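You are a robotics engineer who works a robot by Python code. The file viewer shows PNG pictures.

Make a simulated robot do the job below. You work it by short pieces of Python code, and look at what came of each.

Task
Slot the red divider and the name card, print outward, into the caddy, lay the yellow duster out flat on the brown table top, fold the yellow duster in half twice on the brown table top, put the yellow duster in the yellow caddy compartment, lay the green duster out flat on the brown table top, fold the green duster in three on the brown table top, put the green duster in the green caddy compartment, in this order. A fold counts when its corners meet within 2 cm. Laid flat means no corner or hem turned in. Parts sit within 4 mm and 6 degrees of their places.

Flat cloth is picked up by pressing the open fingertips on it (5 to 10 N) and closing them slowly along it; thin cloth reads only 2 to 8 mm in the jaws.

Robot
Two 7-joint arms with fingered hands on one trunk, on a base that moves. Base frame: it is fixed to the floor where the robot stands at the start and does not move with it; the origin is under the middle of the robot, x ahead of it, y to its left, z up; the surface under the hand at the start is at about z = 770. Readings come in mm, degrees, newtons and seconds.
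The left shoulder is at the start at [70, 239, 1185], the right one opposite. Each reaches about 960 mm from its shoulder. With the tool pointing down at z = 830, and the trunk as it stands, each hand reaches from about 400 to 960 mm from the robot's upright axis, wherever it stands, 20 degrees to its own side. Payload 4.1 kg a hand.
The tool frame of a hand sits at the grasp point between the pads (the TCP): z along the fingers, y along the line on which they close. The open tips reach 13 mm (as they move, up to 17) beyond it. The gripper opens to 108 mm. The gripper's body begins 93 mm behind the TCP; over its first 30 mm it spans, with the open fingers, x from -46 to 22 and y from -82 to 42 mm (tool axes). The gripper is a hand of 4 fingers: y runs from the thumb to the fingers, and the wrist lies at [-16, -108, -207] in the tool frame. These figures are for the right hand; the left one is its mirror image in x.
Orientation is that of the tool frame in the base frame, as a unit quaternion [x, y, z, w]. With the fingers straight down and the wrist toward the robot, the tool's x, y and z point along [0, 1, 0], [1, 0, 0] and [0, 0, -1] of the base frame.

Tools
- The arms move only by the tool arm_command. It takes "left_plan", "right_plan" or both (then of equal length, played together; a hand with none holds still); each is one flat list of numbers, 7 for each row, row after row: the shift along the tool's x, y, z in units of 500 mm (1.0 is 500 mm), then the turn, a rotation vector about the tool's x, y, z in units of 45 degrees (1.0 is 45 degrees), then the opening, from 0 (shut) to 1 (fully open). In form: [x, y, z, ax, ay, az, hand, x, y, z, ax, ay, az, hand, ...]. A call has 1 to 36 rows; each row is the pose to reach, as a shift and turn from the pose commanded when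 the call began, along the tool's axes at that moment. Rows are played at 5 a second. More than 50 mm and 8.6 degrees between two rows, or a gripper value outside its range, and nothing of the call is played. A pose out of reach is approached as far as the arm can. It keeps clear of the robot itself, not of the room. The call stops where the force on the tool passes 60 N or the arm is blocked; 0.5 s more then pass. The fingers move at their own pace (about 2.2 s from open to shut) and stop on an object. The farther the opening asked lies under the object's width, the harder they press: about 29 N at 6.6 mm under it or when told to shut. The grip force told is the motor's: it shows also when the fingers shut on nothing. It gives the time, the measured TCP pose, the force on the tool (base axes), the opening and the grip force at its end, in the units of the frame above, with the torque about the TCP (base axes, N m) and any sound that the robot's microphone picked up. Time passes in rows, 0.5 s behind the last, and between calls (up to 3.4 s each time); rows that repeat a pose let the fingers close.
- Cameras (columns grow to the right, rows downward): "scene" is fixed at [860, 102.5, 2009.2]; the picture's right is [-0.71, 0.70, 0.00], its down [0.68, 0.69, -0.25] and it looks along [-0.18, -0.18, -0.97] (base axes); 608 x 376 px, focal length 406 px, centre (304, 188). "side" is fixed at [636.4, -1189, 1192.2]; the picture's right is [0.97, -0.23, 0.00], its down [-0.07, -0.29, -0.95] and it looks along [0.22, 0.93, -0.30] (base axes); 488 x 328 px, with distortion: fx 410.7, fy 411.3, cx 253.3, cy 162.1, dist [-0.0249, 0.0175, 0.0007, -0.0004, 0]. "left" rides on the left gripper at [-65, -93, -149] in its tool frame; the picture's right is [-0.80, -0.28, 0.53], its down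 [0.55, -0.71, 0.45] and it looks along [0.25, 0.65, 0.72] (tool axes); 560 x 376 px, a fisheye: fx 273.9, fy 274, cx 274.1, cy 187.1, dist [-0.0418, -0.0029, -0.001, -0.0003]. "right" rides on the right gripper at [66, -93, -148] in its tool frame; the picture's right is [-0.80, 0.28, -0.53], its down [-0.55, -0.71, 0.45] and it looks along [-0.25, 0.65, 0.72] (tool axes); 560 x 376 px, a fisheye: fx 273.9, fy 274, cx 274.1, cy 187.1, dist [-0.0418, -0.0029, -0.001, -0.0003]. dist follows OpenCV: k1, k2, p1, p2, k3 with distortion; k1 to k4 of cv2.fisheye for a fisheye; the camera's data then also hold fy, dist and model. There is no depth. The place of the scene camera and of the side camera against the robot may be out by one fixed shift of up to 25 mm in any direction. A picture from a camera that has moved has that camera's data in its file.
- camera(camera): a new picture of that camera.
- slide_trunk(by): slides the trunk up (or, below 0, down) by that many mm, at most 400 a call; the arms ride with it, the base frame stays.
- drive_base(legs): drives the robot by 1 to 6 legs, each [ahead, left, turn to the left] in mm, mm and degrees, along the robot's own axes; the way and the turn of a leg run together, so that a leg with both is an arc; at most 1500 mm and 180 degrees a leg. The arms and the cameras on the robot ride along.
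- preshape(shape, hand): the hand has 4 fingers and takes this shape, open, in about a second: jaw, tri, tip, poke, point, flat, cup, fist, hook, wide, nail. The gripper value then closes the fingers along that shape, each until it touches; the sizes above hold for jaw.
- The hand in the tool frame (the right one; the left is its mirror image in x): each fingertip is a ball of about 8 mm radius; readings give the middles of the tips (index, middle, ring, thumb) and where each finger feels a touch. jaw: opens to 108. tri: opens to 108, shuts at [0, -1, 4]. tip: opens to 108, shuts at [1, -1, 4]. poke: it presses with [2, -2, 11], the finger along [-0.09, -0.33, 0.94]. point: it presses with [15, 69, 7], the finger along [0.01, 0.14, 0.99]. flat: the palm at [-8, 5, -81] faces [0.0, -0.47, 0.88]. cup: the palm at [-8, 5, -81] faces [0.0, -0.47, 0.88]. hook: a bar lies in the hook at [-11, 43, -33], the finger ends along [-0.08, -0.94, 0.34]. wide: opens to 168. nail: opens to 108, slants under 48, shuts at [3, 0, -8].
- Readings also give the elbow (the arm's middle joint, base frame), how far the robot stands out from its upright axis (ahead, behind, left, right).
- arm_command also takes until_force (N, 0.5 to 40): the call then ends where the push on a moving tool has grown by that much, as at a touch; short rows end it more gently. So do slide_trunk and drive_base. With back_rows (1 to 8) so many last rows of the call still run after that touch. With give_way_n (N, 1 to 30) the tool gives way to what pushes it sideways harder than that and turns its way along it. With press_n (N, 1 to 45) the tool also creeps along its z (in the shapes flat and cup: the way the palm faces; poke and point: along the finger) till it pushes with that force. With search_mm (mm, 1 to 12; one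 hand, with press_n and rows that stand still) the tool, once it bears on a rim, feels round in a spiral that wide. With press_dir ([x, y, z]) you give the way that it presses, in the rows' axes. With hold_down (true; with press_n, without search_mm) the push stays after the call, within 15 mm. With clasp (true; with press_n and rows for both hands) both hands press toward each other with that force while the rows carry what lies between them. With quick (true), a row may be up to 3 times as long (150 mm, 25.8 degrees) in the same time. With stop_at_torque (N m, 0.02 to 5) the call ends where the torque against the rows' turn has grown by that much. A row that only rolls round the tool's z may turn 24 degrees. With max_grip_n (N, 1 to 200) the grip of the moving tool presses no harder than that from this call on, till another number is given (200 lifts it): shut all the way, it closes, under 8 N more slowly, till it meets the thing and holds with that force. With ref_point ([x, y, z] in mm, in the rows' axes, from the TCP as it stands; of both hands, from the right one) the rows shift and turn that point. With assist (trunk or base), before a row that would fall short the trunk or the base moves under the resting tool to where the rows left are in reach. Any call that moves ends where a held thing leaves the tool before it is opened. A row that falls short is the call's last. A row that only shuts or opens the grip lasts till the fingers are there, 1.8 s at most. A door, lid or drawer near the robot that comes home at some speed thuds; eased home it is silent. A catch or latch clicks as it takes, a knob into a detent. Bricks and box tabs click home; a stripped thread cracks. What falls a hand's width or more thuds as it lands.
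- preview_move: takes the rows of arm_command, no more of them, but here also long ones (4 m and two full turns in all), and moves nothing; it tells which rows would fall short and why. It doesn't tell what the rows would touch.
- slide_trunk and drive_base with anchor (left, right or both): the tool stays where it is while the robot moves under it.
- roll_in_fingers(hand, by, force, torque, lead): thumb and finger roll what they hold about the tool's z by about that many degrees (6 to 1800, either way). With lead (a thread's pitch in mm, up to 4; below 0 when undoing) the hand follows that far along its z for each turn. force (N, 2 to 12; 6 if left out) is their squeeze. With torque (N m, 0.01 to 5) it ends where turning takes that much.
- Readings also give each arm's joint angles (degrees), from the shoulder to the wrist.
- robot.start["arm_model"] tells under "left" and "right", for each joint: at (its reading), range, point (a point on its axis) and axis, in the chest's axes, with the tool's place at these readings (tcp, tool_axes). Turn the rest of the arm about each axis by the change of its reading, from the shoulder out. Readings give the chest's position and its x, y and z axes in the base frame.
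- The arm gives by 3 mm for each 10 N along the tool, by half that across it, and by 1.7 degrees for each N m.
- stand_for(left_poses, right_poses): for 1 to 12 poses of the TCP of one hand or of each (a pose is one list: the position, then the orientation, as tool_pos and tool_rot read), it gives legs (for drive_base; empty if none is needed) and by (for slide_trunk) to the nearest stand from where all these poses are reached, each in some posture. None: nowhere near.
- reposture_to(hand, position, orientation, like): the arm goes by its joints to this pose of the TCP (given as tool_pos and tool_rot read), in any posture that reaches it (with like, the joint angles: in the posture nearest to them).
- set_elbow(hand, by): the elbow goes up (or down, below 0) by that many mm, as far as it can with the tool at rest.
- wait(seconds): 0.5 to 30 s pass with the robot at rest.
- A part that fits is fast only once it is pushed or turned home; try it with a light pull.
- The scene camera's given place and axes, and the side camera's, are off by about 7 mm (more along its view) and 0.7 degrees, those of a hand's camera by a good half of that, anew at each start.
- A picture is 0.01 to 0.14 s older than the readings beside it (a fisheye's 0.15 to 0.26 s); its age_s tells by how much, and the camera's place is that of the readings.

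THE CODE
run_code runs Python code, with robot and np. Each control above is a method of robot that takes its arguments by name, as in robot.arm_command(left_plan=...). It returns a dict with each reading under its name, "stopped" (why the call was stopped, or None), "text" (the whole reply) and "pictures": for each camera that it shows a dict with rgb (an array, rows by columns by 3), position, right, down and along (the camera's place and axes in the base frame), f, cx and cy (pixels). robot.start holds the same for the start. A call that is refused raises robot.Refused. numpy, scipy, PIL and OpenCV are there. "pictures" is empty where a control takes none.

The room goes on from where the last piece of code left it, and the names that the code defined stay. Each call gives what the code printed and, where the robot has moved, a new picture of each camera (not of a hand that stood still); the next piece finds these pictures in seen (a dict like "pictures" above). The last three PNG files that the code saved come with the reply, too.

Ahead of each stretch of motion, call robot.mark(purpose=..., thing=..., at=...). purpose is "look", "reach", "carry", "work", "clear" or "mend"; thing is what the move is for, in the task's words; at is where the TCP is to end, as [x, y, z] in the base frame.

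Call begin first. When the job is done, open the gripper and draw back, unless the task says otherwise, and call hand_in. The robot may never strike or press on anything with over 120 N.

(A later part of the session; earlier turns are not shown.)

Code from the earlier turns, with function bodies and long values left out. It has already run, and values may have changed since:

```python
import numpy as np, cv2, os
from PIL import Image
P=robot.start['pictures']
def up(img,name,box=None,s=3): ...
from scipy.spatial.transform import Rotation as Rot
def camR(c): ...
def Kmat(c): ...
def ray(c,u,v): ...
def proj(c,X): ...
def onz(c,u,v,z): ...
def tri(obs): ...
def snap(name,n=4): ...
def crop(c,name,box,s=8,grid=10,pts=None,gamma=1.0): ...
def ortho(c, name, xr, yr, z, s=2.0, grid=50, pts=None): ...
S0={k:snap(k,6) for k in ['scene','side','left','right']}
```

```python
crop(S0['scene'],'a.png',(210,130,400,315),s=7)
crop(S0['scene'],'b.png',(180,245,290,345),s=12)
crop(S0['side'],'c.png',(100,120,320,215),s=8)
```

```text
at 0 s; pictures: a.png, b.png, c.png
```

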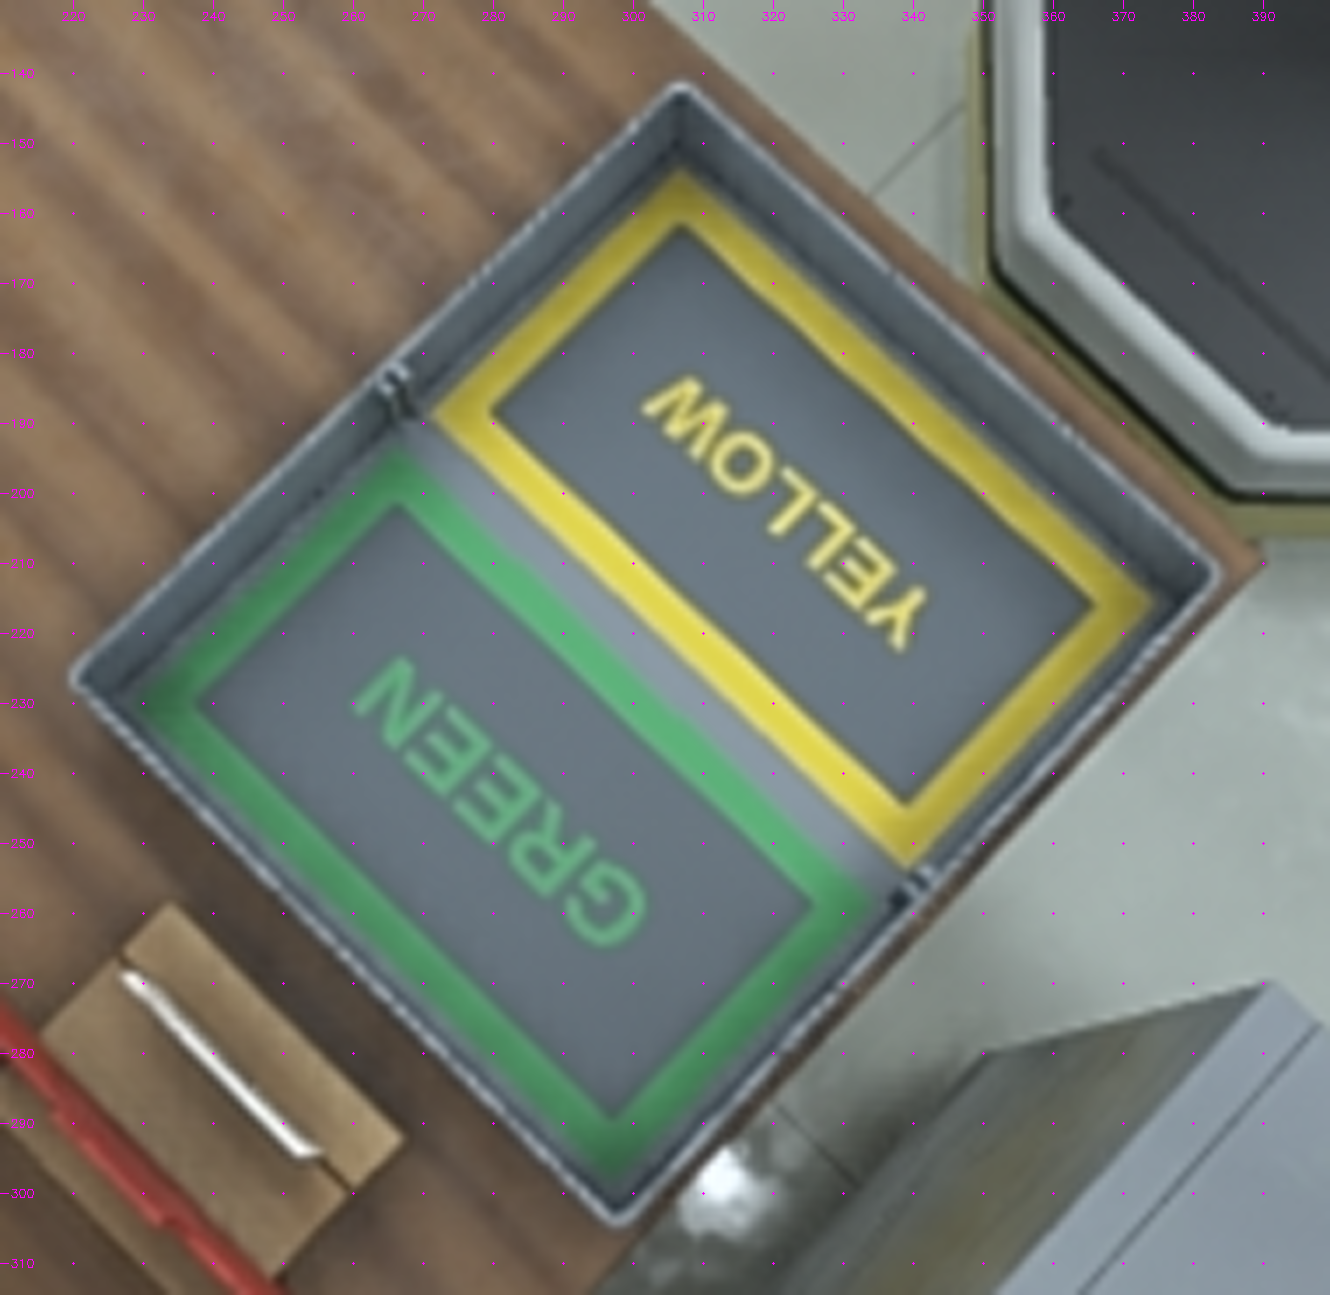

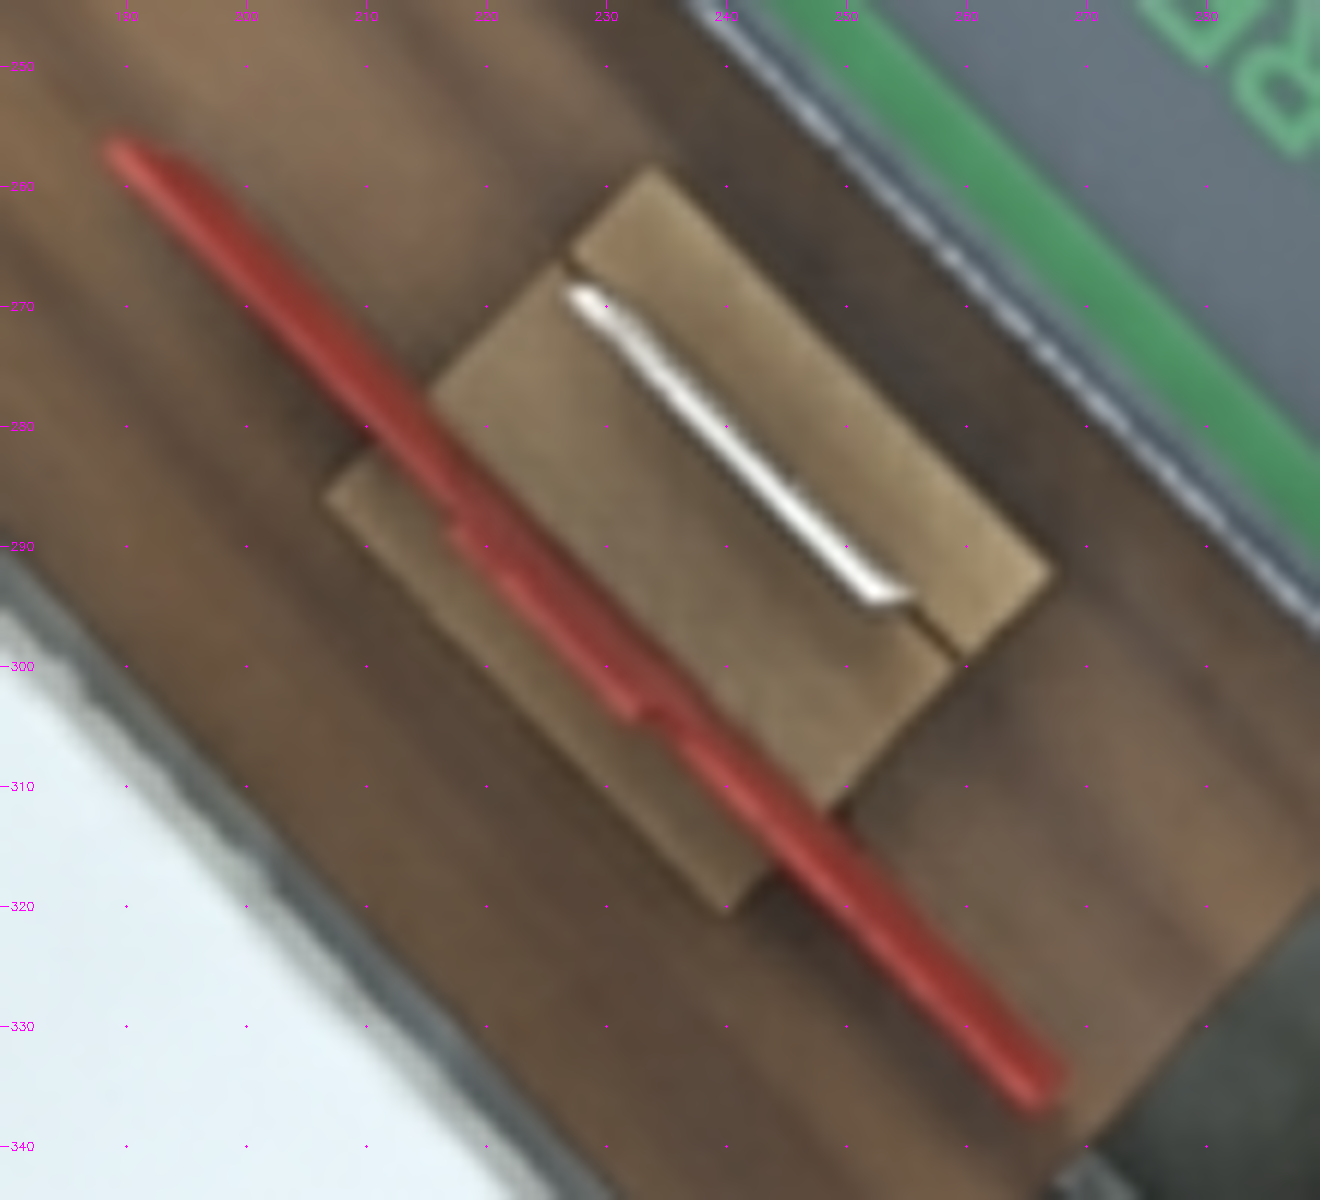

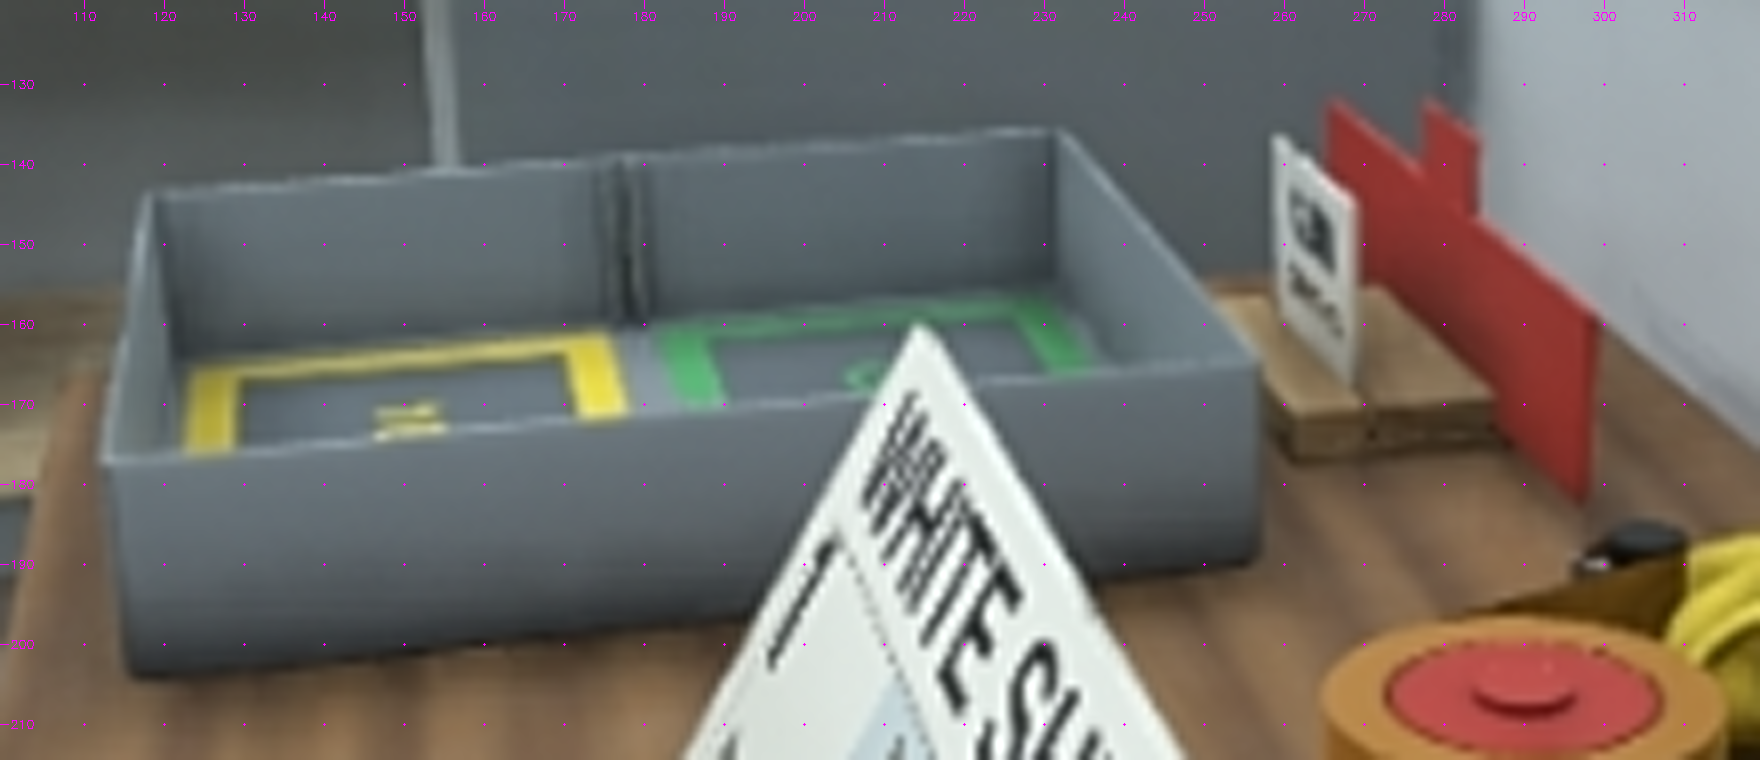

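```python
from scipy.optimize import least_squares
def cv(d,x0,y0,s): return {k:(x0+v[0]/s-.5,y0+v[1]/s-.5) for k,v in d.items()}
O={}
O['scene']=cv(dict(FR=(681,88),FL=(1217,573),BL=(617,1221),BR=(74,679),YFR=(681,224),YFL=(1096,604),YBL=(906,806),YBR=(490,412),YoBL=(906,868),YoBR=(430,414),GFR=(398,502),GFL=(814,903),GBL=(612,1118),GBR=(195,704),SR=(391,380),SL=(921,888)),210,130,7)
O['scene'].update(cv(dict(DTR=(113,147),DTL=(1038,1105),TR=(452,530),TL=(630,716),CR=(572,295),CL=(873,598),KFR=(652,163)),180,245,12))
O['side']=cv(dict(FL=(148,194),BL=(1058,130),BR=(1256,362),FR=(106,460),DTL=(1333,98),DTR=(1598,316),DBR=(1583,503),TL=(1428,98),TR=(1478,136),CL=(1276,135),CR=(1355,203),YoBL=(608,333),YBL=(565,352),YFL=(240,380),GFL=(706,337),GBL=(1015,316),SL=(622,160),KFR=(1293,415)),100,120,8)
O['left']=cv(dict(BL=(213,405),BR=(682,105),FL=(917,1007),FR=(1265,620),DTL=(55,294),DTR=(499,29),DBL=(112,408),DBR=(533,134),TL=(231,120),TR=(319,69),CL=(283,195),CR=(433,103),GBR=(709,269),GFR=(908,394),YBR=(1010,461),YoBR=(997,418),SR=(990,267),SL=(533,628)),340,0,6)
O['right']=cv(dict(BL=(551,73),BR=(1047,354),FR=(370,993),DTR=(1195,243),DBR=(1138,359),DBL=(692,106),TL=(917,28),TR=(1009,73),CL=(803,67),CR=(962,153),GBL=(523,240),GFL=(322,372),YBL=(223,450),YoBL=(234,406),SL=(243,252),SR=(738,590)),0,0,6)
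def adj(c,p):
    c=dict(c); R=Rot.from_rotvec(np.radians(p[3:6])).as_matrix()
    c['position']=c['position']+p[:3]
    for k in('right','down','along'): c[k]=R@c[k]
    return c
names=sorted({k for o in O.values() for k in o if sum(k in q for q in O.values())>=2})
cams=['scene','side','left','right']
X0=np.array([tri([(S0[c],*O[c][n]) for c in cams if n in O[c]])[0] for n in names])
def res(p):
    r=[]
    sh=p[24:27]
    X=p[27:].reshape(-1,3)
    for i,c in enumerate(cams):
        q=p[6*i:6*i+6].copy()
        if i<2:
            r+=list(q[:3]/5)+list(q[3:]/.45); q[:3]+=sh
        else: r+=list(q[:3]/2.5)+list(q[3:]/.25)
        cc=adj(S0[c],q)
        for j,n in enumerate(names):
            if n in O[c]: r+=list((proj(cc,X[j])-O[c][n])/.4)
    r+=list(sh/12)
    return np.array(r)
sol=least_squares(res,np.r_[np.zeros(27),X0.ravel()])
print(sol.cost,len(sol.fun)); print(np.round(sol.x[:24].reshape(4,6),2),sol.x[24:27])
PT=dict(zip(names,sol.x[27:].reshape(-1,3)))
for n in names: print(n,np.round(PT[n],1))
CAL={c:sol.x[6*i:6*i+6]+(np.r_[sol.x[24:27],0,0,0] if i<2 else 0) for i,c in enumerate(cams)}
```

```text
395.5967239634785 175
[[-12.37   1.05   8.01   0.52  -0.12  -0.22]
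 [ 11.68   2.5  -11.67   0.35  -1.47   0.44]
 [  6.82  -0.94  -0.5   -0.46   1.03   0.26]
 [ -6.65   0.06   1.41  -0.29  -0.09  -0.18]] [ -4.01330866  20.41158461 -21.07402819]
BL [877.4 141.9 844.4]
BR [ 887.6 -168.6  843. ]
CL [946.1  38.5 865.2]
CR [950.2 -61.  864.5]
DBL [996.7 144.2 777.1]
DBR [1005.2 -164.3  781.8]
DTL [995.  143.9 852. ]
DTR [1006.5 -162.9  849.4]
FL [517.7 125.6 836.6]
FR [ 529.5 -166.4  818.6]
GBL [852.7 111.2 774.1]
GBR [ 858.3 -139.3  776.8]
GFL [728.1 108.6 771.9]
GFR [ 734.5 -143.2  776.7]
KFR [922.5 -81.9 791.2]
SL [698.2 132.4 842.3]
SR [ 704.3 -170.3  847.2]
TL [1000.3   20.3  880.1]
TR [1002.2  -38.   880.3]
YBL [671.  107.7 768.8]
YBR [ 676.5 -145.2  778.6]
YFL [547.5 103.6 764. ]
YoBL [689.3 126.3 770.2]
YoBR [ 696.  -162.9  779.5]
at 0 s; pictures: none, as the robot has not moved
```

```python
O['left'].pop('FR')
sol=least_squares(res,np.r_[np.zeros(27),X0.ravel()],loss='soft_l1')
print(sol.cost,len(sol.fun)); print(np.round(sol.x[:24].reshape(4,6),2),sol.x[24:27])
PT=dict(zip(names,sol.x[27:].reshape(-1,3)))
CAL={c:sol.x[6*i:6*i+6]+(np.r_[sol.x[24:27],0,0,0] if i<2 else 0) for i,c in enumerate(cams)}
for n in names: print(n,np.round(PT[n],1),{c:np.round(proj(adj(S0[c],CAL[c]),PT[n])-O[c][n],1).tolist() for c in cams if n in O[c]})
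```

```text
23.39561425705248 173
[[-6.47  1.36  1.58  0.43  0.39  0.  ]
 [ 6.33  0.58 -1.36 -0.55  0.02  0.03]
 [ 2.9  -0.11 -3.13  0.12  0.06 -0.05]
 [-2.87 -0.36  2.94  0.13 -0.01  0.03]] [-0.1835439  25.54644098  1.14262563]
BL [877.6 145.4 849.2] {'scene': [-0.2, 0.2], 'side': [-0.0, -0.2], 'left': [0.1, -0.2], 'right': [-0.3, 0.3]}
BR [ 886.8 -165.6  848.4] {'scene': [0.1, -0.2], 'side': [-0.0, -0.2], 'left': [-0.6, 0.1], 'right': [0.1, 0.4]}
CL [946.7  41.3 869.4] {'scene': [0.3, 0.1], 'side': [0.5, -0.2], 'left': [0.3, 0.1], 'right': [0.0, -0.0]}
CR [950.4 -58.2 868.6] {'scene': [0.0, -0.4], 'side': [0.2, -0.0], 'left': [-0.0, 0.6], 'right': [0.0, -0.3]}
DBL [996.3 147.5 784.1] {'left': [0.0, 0.0], 'right': [0.0, -0.0]}
DBR [1004.4 -160.3  785.8] {'side': [-0.0, 0.1], 'left': [0.0, 0.1], 'right': [0.1, -0.1]}
DTL [996.4 146.8 855.4] {'scene': [0.1, 0.2], 'side': [-0.0, -0.0], 'left': [0.3, -0.1]}
DTR [1006.8 -160.2  853.5] {'scene': [0.0, 0.2], 'side': [-0.2, -0.0], 'left': [-0.1, -0.2], 'right': [0.1, 0.3]}
FL [515.3 133.8 846.5] {'scene': [0.2, -0.1], 'side': [0.1, 0.1], 'left': [0.0, -0.0]}
FR [ 526.2 -177.3  847.5] {'scene': [-0.2, -0.1], 'side': [0.3, -0.0], 'right': [-0.3, 0.1]}
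GBL [851.9 114.4 779.5] {'scene': [-0.4, 0.2], 'side': [-0.3, -0.2], 'right': [-0.1, 0.2]}
GBR [ 859.1 -137.9  777.3] {'scene': [0.0, 0.2], 'left': [0.2, -0.1]}
GFL [726.5 110.9 779.8] {'scene': [-0.0, -0.1], 'side': [0.1, 0.1], 'right': [-0.1, -0.1]}
GFR [ 734.6 -142.   775.2] {'scene': [0.0, 0.5], 'left': [0.4, -0.1]}
KFR [921.9 -79.4 796.8] {'scene': [0.0, -0.0], 'side': [0.0, -0.0]}
SL [697.1 136.8 848.4] {'scene': [-0.1, -0.6], 'side': [-0.3, 0.1], 'left': [-0.5, 0.1], 'right': [0.2, -0.0]}
SR [ 704.  -168.   849.8] {'scene': [0.6, -0.8], 'left': [-0.5, 0.3], 'right': [0.4, -0.1]}
TL [1001.5   23.   883.8] {'scene': [0.1, 0.0], 'side': [0.1, 0.4], 'left': [0.1, -0.1], 'right': [-0.1, -0.4]}
TR [1003.2  -35.4  884. ] {'scene': [-0.0, -0.2], 'side': [0.0, 0.2], 'left': [-0.2, -0.1], 'right': [-0.1, -0.1]}
YBL [669.  109.4 778. ] {'scene': [-0.2, 0.1], 'side': [-0.3, 0.1], 'right': [-0.0, -0.1]}
YBR [ 676.  -144.2  776.3] {'scene': [-0.0, 0.1], 'left': [0.1, -0.0]}
YFL [544.7 106.  777.3] {'scene': [-0.0, 0.0], 'side': [-0.1, -0.0]}
YoBL [687.5 128.4 778.8] {'scene': [0.0, 0.0], 'side': [-0.2, 0.1], 'right': [0.1, -0.1]}
YoBR [ 695.8 -162.3  777.1] {'scene': [0.0, -0.0], 'left': [-0.0, 0.0]}
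at 0 s; pictures: none, as the robot has not moved
```

```python
def cal(name,c): return adj(c,CAL[name]) if name in('scene','side') else c
SC=adj(S0['scene'],CAL['scene']); SD=adj(S0['side'],CAL['side'])
crop(S0['scene'],'a.png',(70,110,200,255),s=9)
crop(S0['side'],'b.png',(255,170,425,300),s=9)
crop(S0['right'],'c.png',(200,55,330,155),s=10)
```

```text
at 0 s; pictures: a.png, b.png, c.png
```

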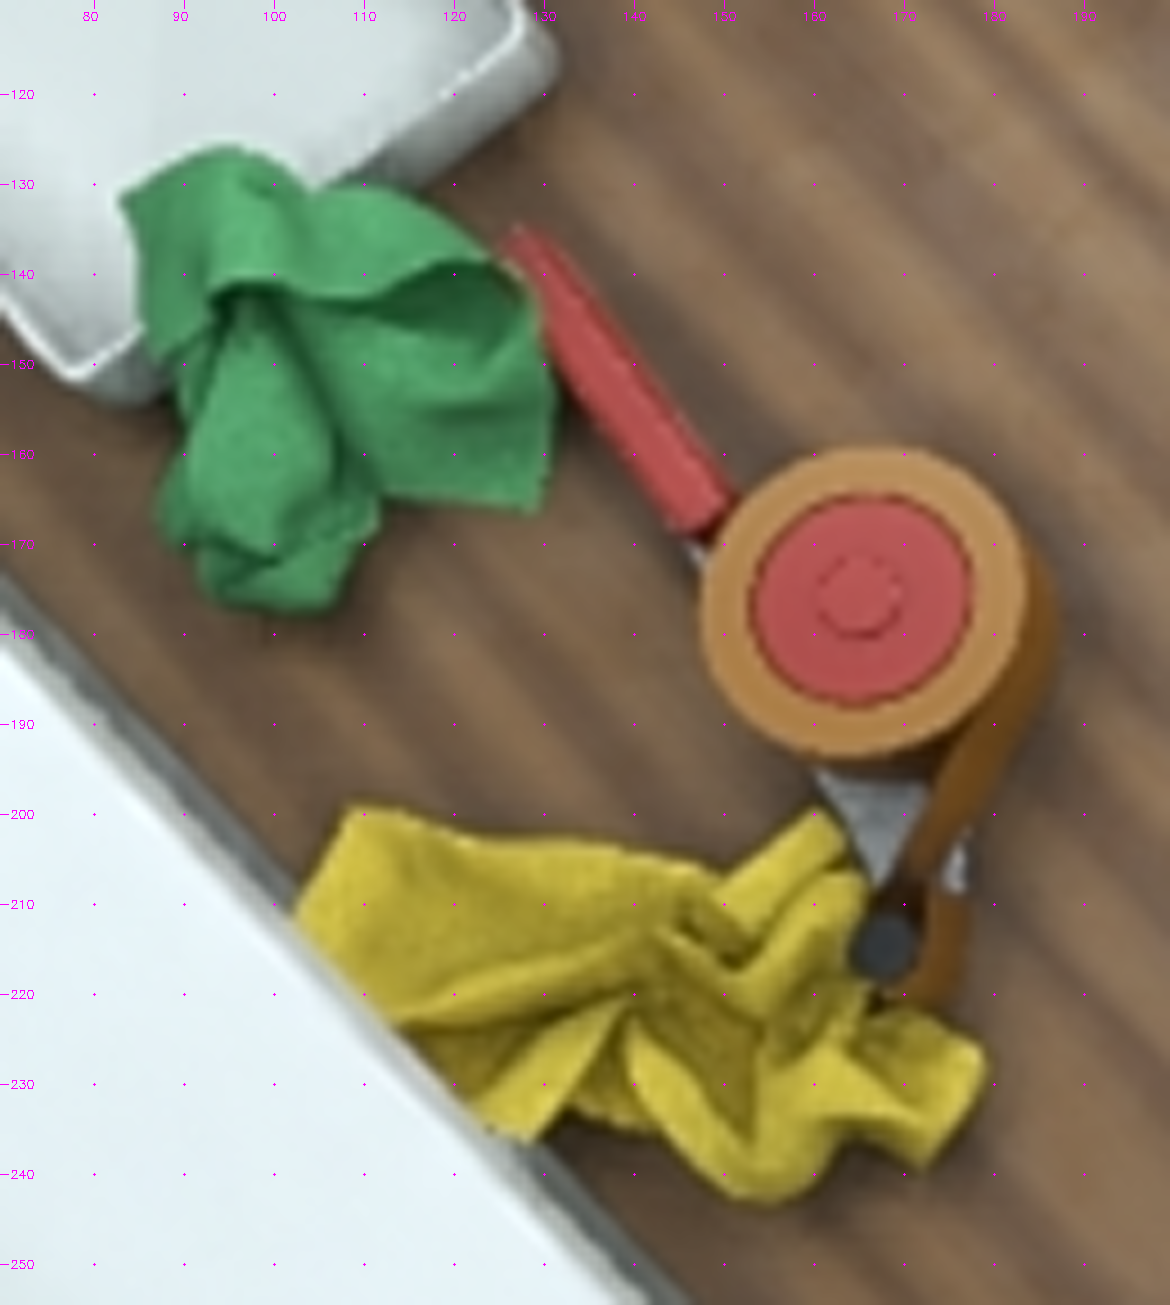

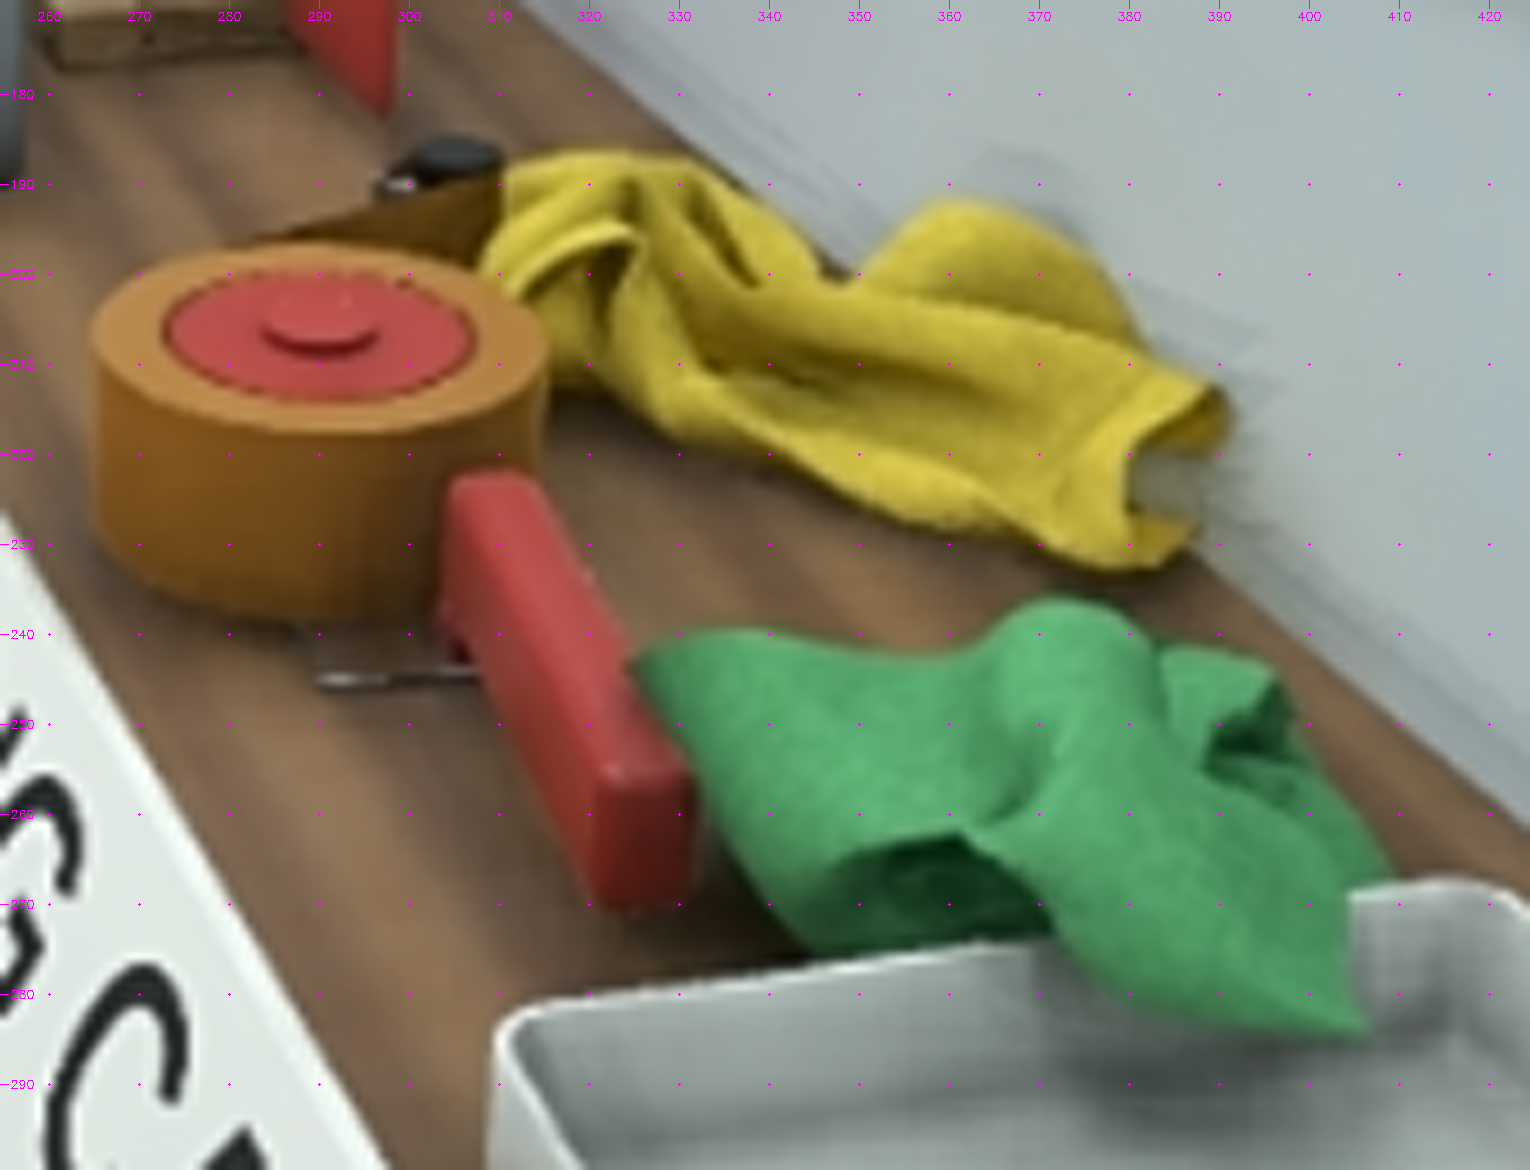

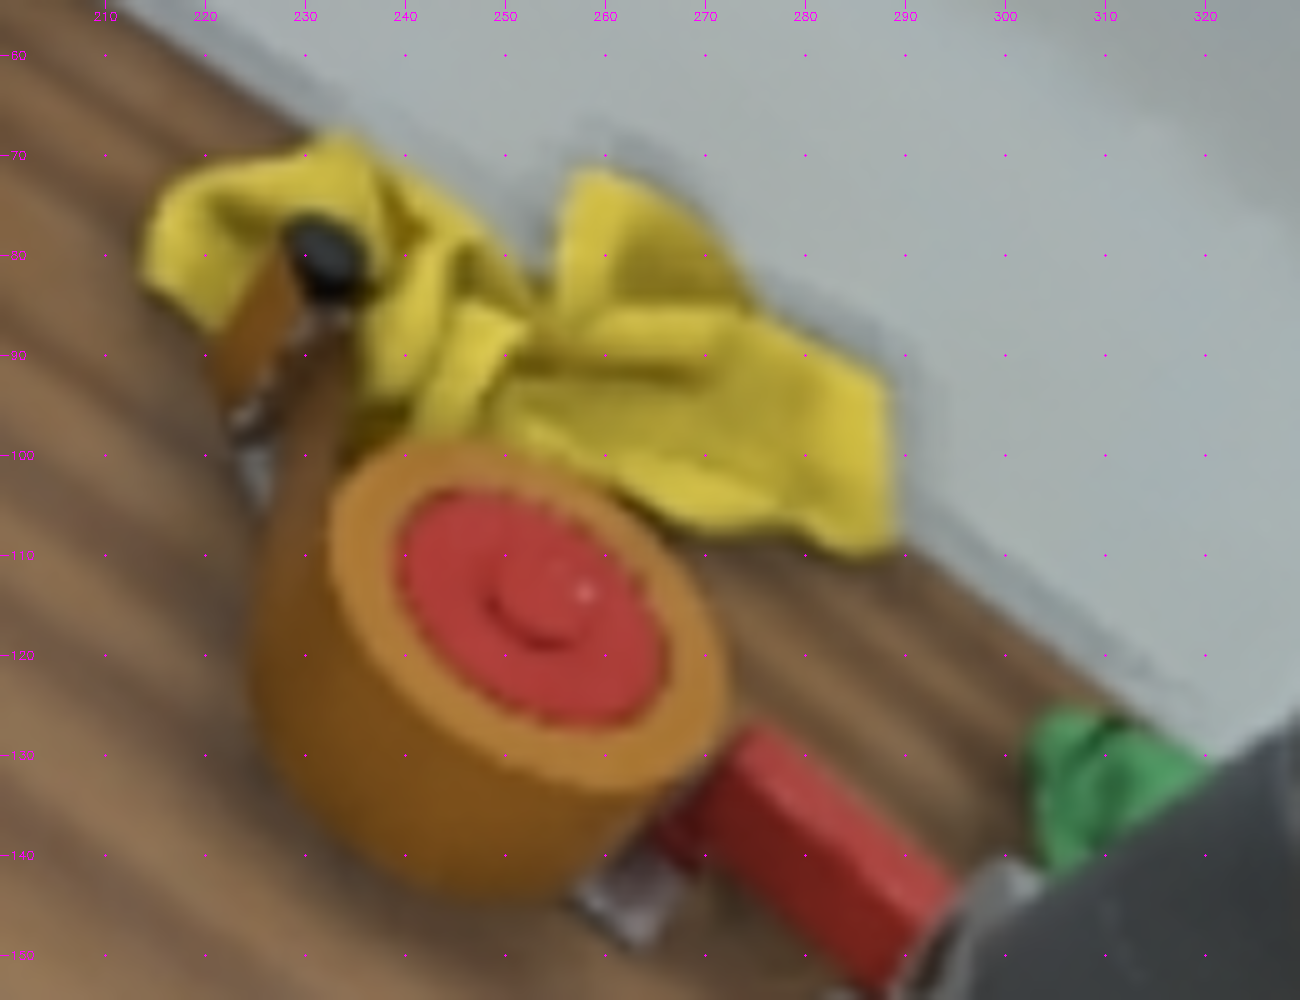

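```python
def line2(c1,p1,q1,c2,p2,q2):
    n1=np.cross(ray(c1,*p1),ray(c1,*q1)); n2=np.cross(ray(c2,*p2),ray(c2,*q2))
    out=[]
    for y in (-600,0):
        A=np.array([[n1[0],n1[2]],[n2[0],n2[2]]]); b=np.array([n1@c1['position']-n1[1]*y,n2@c2['position']-n2[1]*y])
        s=np.linalg.solve(A,b); out.append([s[0],y,s[1]])
    return np.round(out)
print('sill',line2(SC,(0,103),(250,373),SD,(248.5,55.5),(487,118)))
print('table front',line2(SC,(160,0),(390,210),SD,(74,327),(110,167)))
print('sign top end',tri([(SC,129.5,32.5),(SD,214.3,160)]))
for n,uv in dict(FL=(390,210),BL=(250,361),signBL=(151.5,89.5),signFL=(193,54)).items(): print(n,onz(SC,*uv,773).round())
print('roll',tri([(SC,165,176),(SD,290,205.5),(S0['right'],253.5,114)]))
print('roller',tri([(SC,168,214.5),(SD,305,187),(S0['right'],232,79)]))
print('handle end',tri([(SC,127,136),(SD,326,256)]))
print('green corner tray',tri([(SC,83,132),(SD,407,284)]))
print('green corner 2',tri([(SC,129.5,166.5),(SD,324.5,243)]))
print('cab corner',tri([(SC,391.5,270),(SD,156.5,117),(S0['left'],394,141)]))
ortho(SC,'o.png',(450,1150),(-1050,250),773,s=1.3)
qd=[.7071,.7071,0,0]
print(robot.stand_for(left_poses=[[1002,-6,875]+qd,[515,-20,860]+qd,[700,-15,950]+qd]))
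```

```text
sill [[1064. -600. 1080.]
 [1047.    0. 1080.]]
table front [[ 332. -600.  237.]
 [ 263.    0.   56.]]
sign top end (array([ 704.97213714, -691.52110572, 1039.30188009]), [array([-0.1,  0.1]), array([-0.3,  0. ])])
FL [477. 145. 773.]
BL [1083.  164.  773.]
signBL [ 747. -692.  773.]
signFL [ 560. -699.  773.]
roll (array([ 903.98697189, -399.70580657,  831.43131544]), [array([0.4, 0.1]), array([0.2, 0. ]), array([ 0.4, -0. ])])
roller (array([ 973.16220423, -302.91746005,  830.16013384]), [array([0.3, 0. ]), array([0.2, 0. ]), array([ 0.2, -0. ])])
handle end (array([ 906.98448908, -589.20802662,  819.58184862]), [array([ 0.1, -0. ]), array([0.1, 0. ])])
green corner tray (array([ 996.49144558, -694.44135631,  820.08968561]), [array([ 0.3, -0. ]), array([ 0.5, -0.1])])
green corner 2 (array([ 952.5482127 , -510.59434468,  798.64706639]), [array([ 4.4, -1.6]), array([ 7. , -1.3])])
cab corner (array([635.71989243, 257.26685126, 900.91214472]), [array([-0.7,  0.2]), array([-0.5, -0.1]), array([-0.3,  0.3])])
{'stopped': None, 'text': 'legs: [[300.0, -375.0, 0.0]]\nby: 100.0', 'legs': [[300.0, -375.0, 0.0]], 'by': 100.0, 'pictures': {}}
at 0 s; pictures: scene, side, o.png
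```

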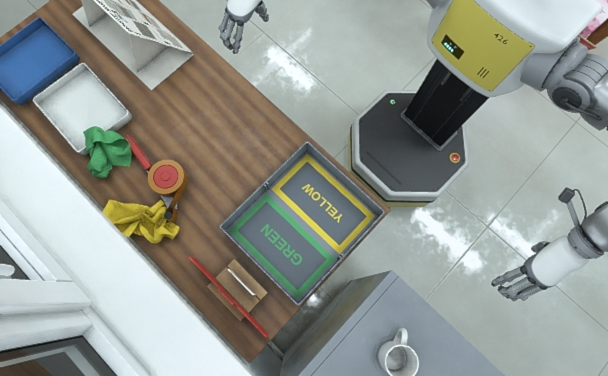

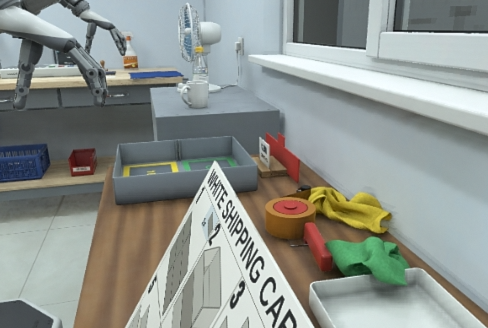

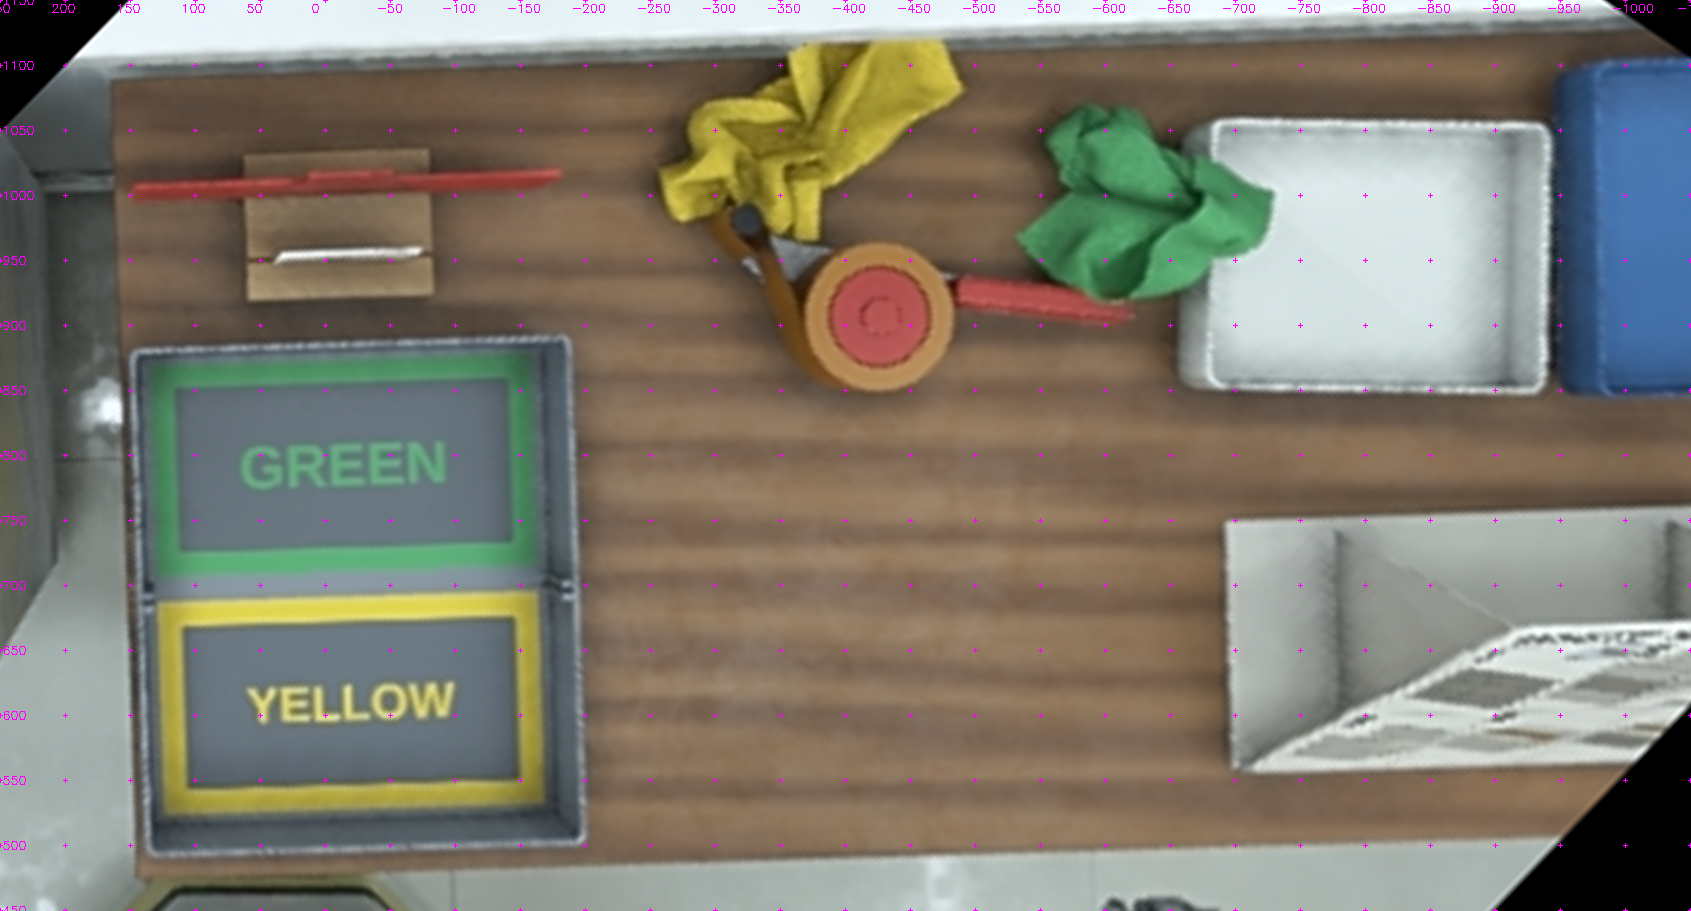

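```python
AM=robot.start['arm_model']
def fk(hand,q):
    m=AM[hand]; R=np.eye(3); t=np.zeros(3); pts=[]; axs=[]
    for i in range(7):
        a=np.array(m['axis'][i]); a=a/np.linalg.norm(a); p=np.array(m['point'][i])
        pts.append(R@p+t); axs.append(R@a)
        Ri=Rot.from_rotvec(a*np.radians(q[i]-m['at'][i])).as_matrix()
        t=R@(p-Ri@p)+t; R=R@Ri
    return R@np.array(m['tcp'])+t, R@np.array(m['tool_axes']).T, np.array(pts), np.array(axs)
def ik(hand,pos,Rt,chest,q0=None,iters=80):
    m=AM[hand]; rng=np.array(m['range']); q=np.array(m['at'] if q0 is None else q0,float)
    tgt=np.array(pos)-chest
    mid=rng.mean(1); half=(rng[:,1]-rng[:,0])/2
    for it in range(iters):
        p,R,pts,axs=fk(hand,q)
        e=np.r_[(tgt-p)/300,Rot.from_matrix(Rt@R.T).as_rotvec()]
        J=np.vstack([np.cross(axs,p-pts).T/300,axs.T])
        Ji=J.T@np.linalg.inv(J@J.T+1e-3*np.eye(6))
        dq=Ji@e+(np.eye(7)-Ji@J)@(-0.15*((q-mid)/half)**5)*(it<iters-15)
        dq=dq*min(1,.3/np.abs(dq).max())
        q=np.clip(q+np.degrees(dq),rng[:,0]+2,rng[:,1]-2)
    p,R,pts,axs=fk(hand,q)
    return q,np.linalg.norm(tgt-p),np.degrees(np.linalg.norm(Rot.from_matrix(Rt@R.T).as_rotvec())),pts+chest
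R0=np.array([[0,1,0],[1,0,0],[0,0,-1.]])
def RT(yaw=0,pitch=0,roll=0):
    # yaw about base z; pitch>0 leans the finger direction forward (tool +y), wrist goes lower; roll about tool y
    return Rot.from_euler('z',yaw,degrees=True).as_matrix()@R0@Rot.from_euler('x',-pitch,degrees=True).as_matrix()@Rot.from_euler('y',roll,degrees=True).as_matrix()
print(RT(0,20)[:,2])
for ch in [(150,-400,1185),(180,-400,1185),(150,-300,1185),(150,-400,1285),(180,-420,1285)]:
    print(ch)
    for h,p,R in [('left',(1002,-6,872),RT(2)),('left',(700,-15,950),RT(2)),('left',(700,-15,865),RT(2)),('left',(512,-20,850),RT(2)),('left',(512,-20,920),RT(2)),('left',(530,-290,785),RT(-45)),('right',(530,-570,785),RT(45)),('right',(1000,-690,825),RT(0)),('left',(1040,-380,800),RT(0))]:
        q,e,er,pts=ik(h,p,R,np.array(ch,float))
        print('  ',h,p,q.round(),round(e,1),round(er,1),'elbow',pts[3].round())
```

```text
[ 0.34202014  0.         -0.93969262]
(150, -400, 1185)
   left (1002, -6, 872) [  69.   46.  -69.   31.  -89.   43. -170.] 8.5 11.7 elbow [ 567.   22. 1137.]
   left (700, -15, 950) [  47.   91.  -51.  114. -113.   54. -133.] 0.0 0.0 elbow [ 341.  203. 1230.]
   left (700, -15, 865) [  43.   86.  -57.  111. -124.   48. -127.] 0.0 0.0 elbow [ 357.  200. 1193.]
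   left (512, -20, 850) [ -22.   89.    0.  138. -138.   53. -120.] 0.0 0.0 elbow [ 195.  222. 1180.]
   left (512, -20, 920) [ -34.   91.   24.  140. -123.   56. -127.] 0.0 0.0 elbow [ 174.  220. 1207.]
   left (530, -290, 785) [  46.   60.  -72.  134. -146.   57. -132.] 0.0 0.0 elbow [ 458.  123. 1070.]
   right (530, -570, 785) [-64. 145.  21. 132. -42. -42. 142.] 184.4 23.6 elbow [ 429. -895. 1361.]
   right (1000, -690, 825) [-64. 145.  37.  75.  19.  -6. 132.] 389.5 34.1 elbow [ 433. -888. 1366.]
   left (1040, -380, 800) [  77.    3.    1.    4. -162.   42. -165.] 59.2 14.1 elbow [ 608. -239. 1127.]
(180, -400, 1185)
   left (1002, -6, 872) [  69.   54.  -75.   45.  -91.   41. -170.] 0.9 1.3 elbow [ 574.   61. 1153.]
   left (700, -15, 950) [  40.   94.  -44.  119. -114.   54. -131.] 0.0 0.0 elbow [ 347.  209. 1234.]
   left (700, -15, 865) [  36.   88.  -50.  117. -126.   49. -125.] 0.0 0.0 elbow [ 363.  208. 1192.]
   left (512, -20, 850) [ -34.   84.   11.  141. -138.   54. -124.] 0.0 0.0 elbow [ 181.  217. 1165.]
   left (512, -20, 920) [ -40.   82.   32.  142. -123.   60. -133.] 7.8 1.0 elbow [ 158.  213. 1171.]
   left (530, -290, 785) [  40.   59.  -68.  139. -149.   61. -133.] 0.0 0.0 elbow [ 466.  128. 1046.]
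   right (530, -570, 785) [ 19.  68. -73. 142.   8. -56.  48.] 40.4 4.6 elbow [ 351. -976. 1029.]
   right (1000, -690, 825) [-64. 145.  36.  78.  14.  -7. 137.] 355.3 31.9 elbow [ 463. -889. 1366.]
   left (1040, -380, 800) [  79.    2.  -52.    4. -124.   39. -163.] 43.1 5.1 elbow [ 629. -270. 1117.]
(150, -300, 1185)
   left (1002, -6, 872) [  74.   44.  -80.   40.  -95.   42. -162.] 0.0 0.0 elbow [ 584.   97. 1157.]
   left (700, -15, 950) [  62.   81.  -62.  121. -121.   66. -116.] 0.0 0.0 elbow [ 417.  274. 1221.]
   left (700, -15, 865) [  54.   76.  -63.  118. -133.   62. -112.] 0.0 0.0 elbow [ 425.  269. 1170.]
   left (512, -20, 850) [  10.   77.  -28.  142. -146.   78. -109.] 47.9 6.7 elbow [ 286.  306. 1095.]
   left (512, -20, 920) [  19.   85.  -23.  142. -131.   80. -106.] 69.0 10.1 elbow [ 302.  314. 1162.]
   left (530, -290, 785) [  60.   42.  -82.  130. -151.   67. -117.] 0.0 0.0 elbow [ 550.  114. 1065.]
   right (530, -570, 785) [ 11.  82. -60. 141.  21. -36.  38.] 0.0 0.0 elbow [ 274. -913. 1111.]
   right (1000, -690, 825) [-64. 145.  40.  72.  40.  -1. 104.] 391.8 32.5 elbow [ 434. -787. 1367.]
   left (1040, -380, 800) [  73.   -4.   10.   21. -162.   53. -153.] 137.6 33.6 elbow [ 590. -174. 1091.]
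(150, -400, 1285)
   left (1002, -6, 872) [  63.   32.  -43.    8. -100.   37. -170.] 23.2 32.7 elbow [ 581.  -45. 1176.]
   left (700, -15, 950) [  43.   85.  -58.  111. -126.   47. -126.] 0.0 0.0 elbow [ 359.  199. 1285.]
   left (700, -15, 865) [  37.   78.  -60.  105. -137.   43. -122.] 0.0 0.0 elbow [ 371.  190. 1232.]
   left (512, -20, 850) [ -18.   75.  -13.  130. -151.   51. -127.] 0.0 0.0 elbow [ 175.  205. 1178.]
   left (512, -20, 920) [ -20.   85.   -5.  136. -142.   53. -122.] 0.0 0.0 elbow [ 190.  220. 1247.]
   left (530, -290, 785) [  35.   54.  -73.  123. -156.   49. -138.] 0.0 0.0 elbow [ 424.  112. 1103.]
   right (530, -570, 785) [ 10.  57. -66. 129.   9. -47.  37.] 0.0 0.0 elbow [ 291. -941. 1058.]
   right (1000, -690, 825) [-64. 145.  38.  71. -22.  -9. 170.] 486.7 40.1 elbow [ 433. -888. 1466.]
   left (1040, -380, 800) [  71.    2.   15.    4. -162.   35. -167.] 114.0 28.6 elbow [ 599. -227. 1185.]
(180, -420, 1285)
   left (1002, -6, 872) [  59.   44.  -66.   29.  -89.   35. -170.] 11.9 16.4 elbow [ 578.    8. 1179.]
   left (700, -15, 950) [  33.   89.  -50.  114. -126.   45. -127.] 0.0 0.0 elbow [ 355.  190. 1291.]
   left (700, -15, 865) [  29.   81.  -53.  108. -137.   42. -124.] 0.0 0.0 elbow [ 366.  183. 1235.]
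   left (512, -20, 850) [ -29.   75.   -5.  130. -150.   46. -130.] 0.0 0.0 elbow [ 164.  183. 1193.]
   left (512, -20, 920) [ -35.   83.    8.  136. -141.   48. -127.] 0.0 0.0 elbow [ 172.  195. 1257.]
   left (530, -290, 785) [  27.   57.  -68.  126. -157.   49. -141.] 0.0 0.0 elbow [ 412.  113. 1096.]
   right (530, -570, 785) [  8.  54. -68. 131.   3. -51.  39.] 0.0 0.0 elbow [ 307. -953. 1044.]
   right (1000, -690, 825) [-64. 145.  34.  76. -19. -13. 170.] 455.8 38.9 elbow [ 462. -910. 1465.]
   left (1040, -380, 800) [  61.    3.   -3.   21. -162.   43. -159.] 69.8 18.7 elbow [ 607. -234. 1126.]
at 0 s; pictures: none, as the robot has not moved
```

```python
L=S0['left']; Rr=S0['right']
for z in (0,200,400):
    print(z,[onz(L,*uv,z).round().tolist() for uv in [(420,131),(397,147),(449,217),(474,196)]])
print('leg foot',onz(L,461,263,0).round(),onz(Rr,50,230,0).round(),onz(Rr,279,353,0).round(),onz(L,408,182,0).round())
crop(L,'a.png',(350,80,560,376),s=4,gamma=.6)
crop(Rr,'b.png',(0,140,440,376),s=4,gamma=.7,grid=20)
def ikm(hand,pos,Rt,chest,n=25,seed=0):
    rs=np.random.RandomState(seed); rng=np.array(AM[hand]['range']); out=[]
    for i in range(n):
        q0=rng[:,0]+rs.rand(7)*(rng[:,1]-rng[:,0])
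        q,e,er,pts=ik(hand,pos,Rt,chest,q0,60)
        if e<1 and er<.5: out.append((np.min(np.minimum(q-rng[:,0],rng[:,1]-q)),q,pts))
    out.sort(key=lambda a:-a[0]); return out
for h in('left','right'):
    p,R,pts,axs=fk(h,AM[h]['at']); print(np.linalg.norm(np.diff(pts,axis=0),axis=1).round(), np.linalg.norm(pts[3]-pts[1]),np.linalg.norm(pts[5]-pts[3]),(R.T@(pts[5]-p)).round(),(R.T@axs[6]).round(2))
```

```text
0 [[1237.0, -140.0, 0.0], [1240.0, 32.0, 0.0], [738.0, 43.0, 0.0], [742.0, -129.0, 0.0]]
200 [[1100.0, -62.0, 200.0], [1103.0, 82.0, 200.0], [681.0, 91.0, 200.0], [684.0, -53.0, 200.0]]
400 [[964.0, 15.0, 400.0], [966.0, 133.0, 400.0], [624.0, 140.0, 400.0], [627.0, 23.0, 400.0]]
leg foot [520. 113.   0.] [540.  90.  -0.] [  581. -1161.     0.] [1022.  108.    0.]
[ 74. 115. 270. 110. 234.  55.] 384.17868238620423 331.8258127391539 [  16. -108. -207.] [ 0.  -0.6 -0.8]
[ 74. 115. 270. 110. 234.  55.] 384.18112915654774 342.44863848466383 [ -16. -108. -207.] [-0.   0.6  0.8]
at 0 s; pictures: a.png, b.png
```

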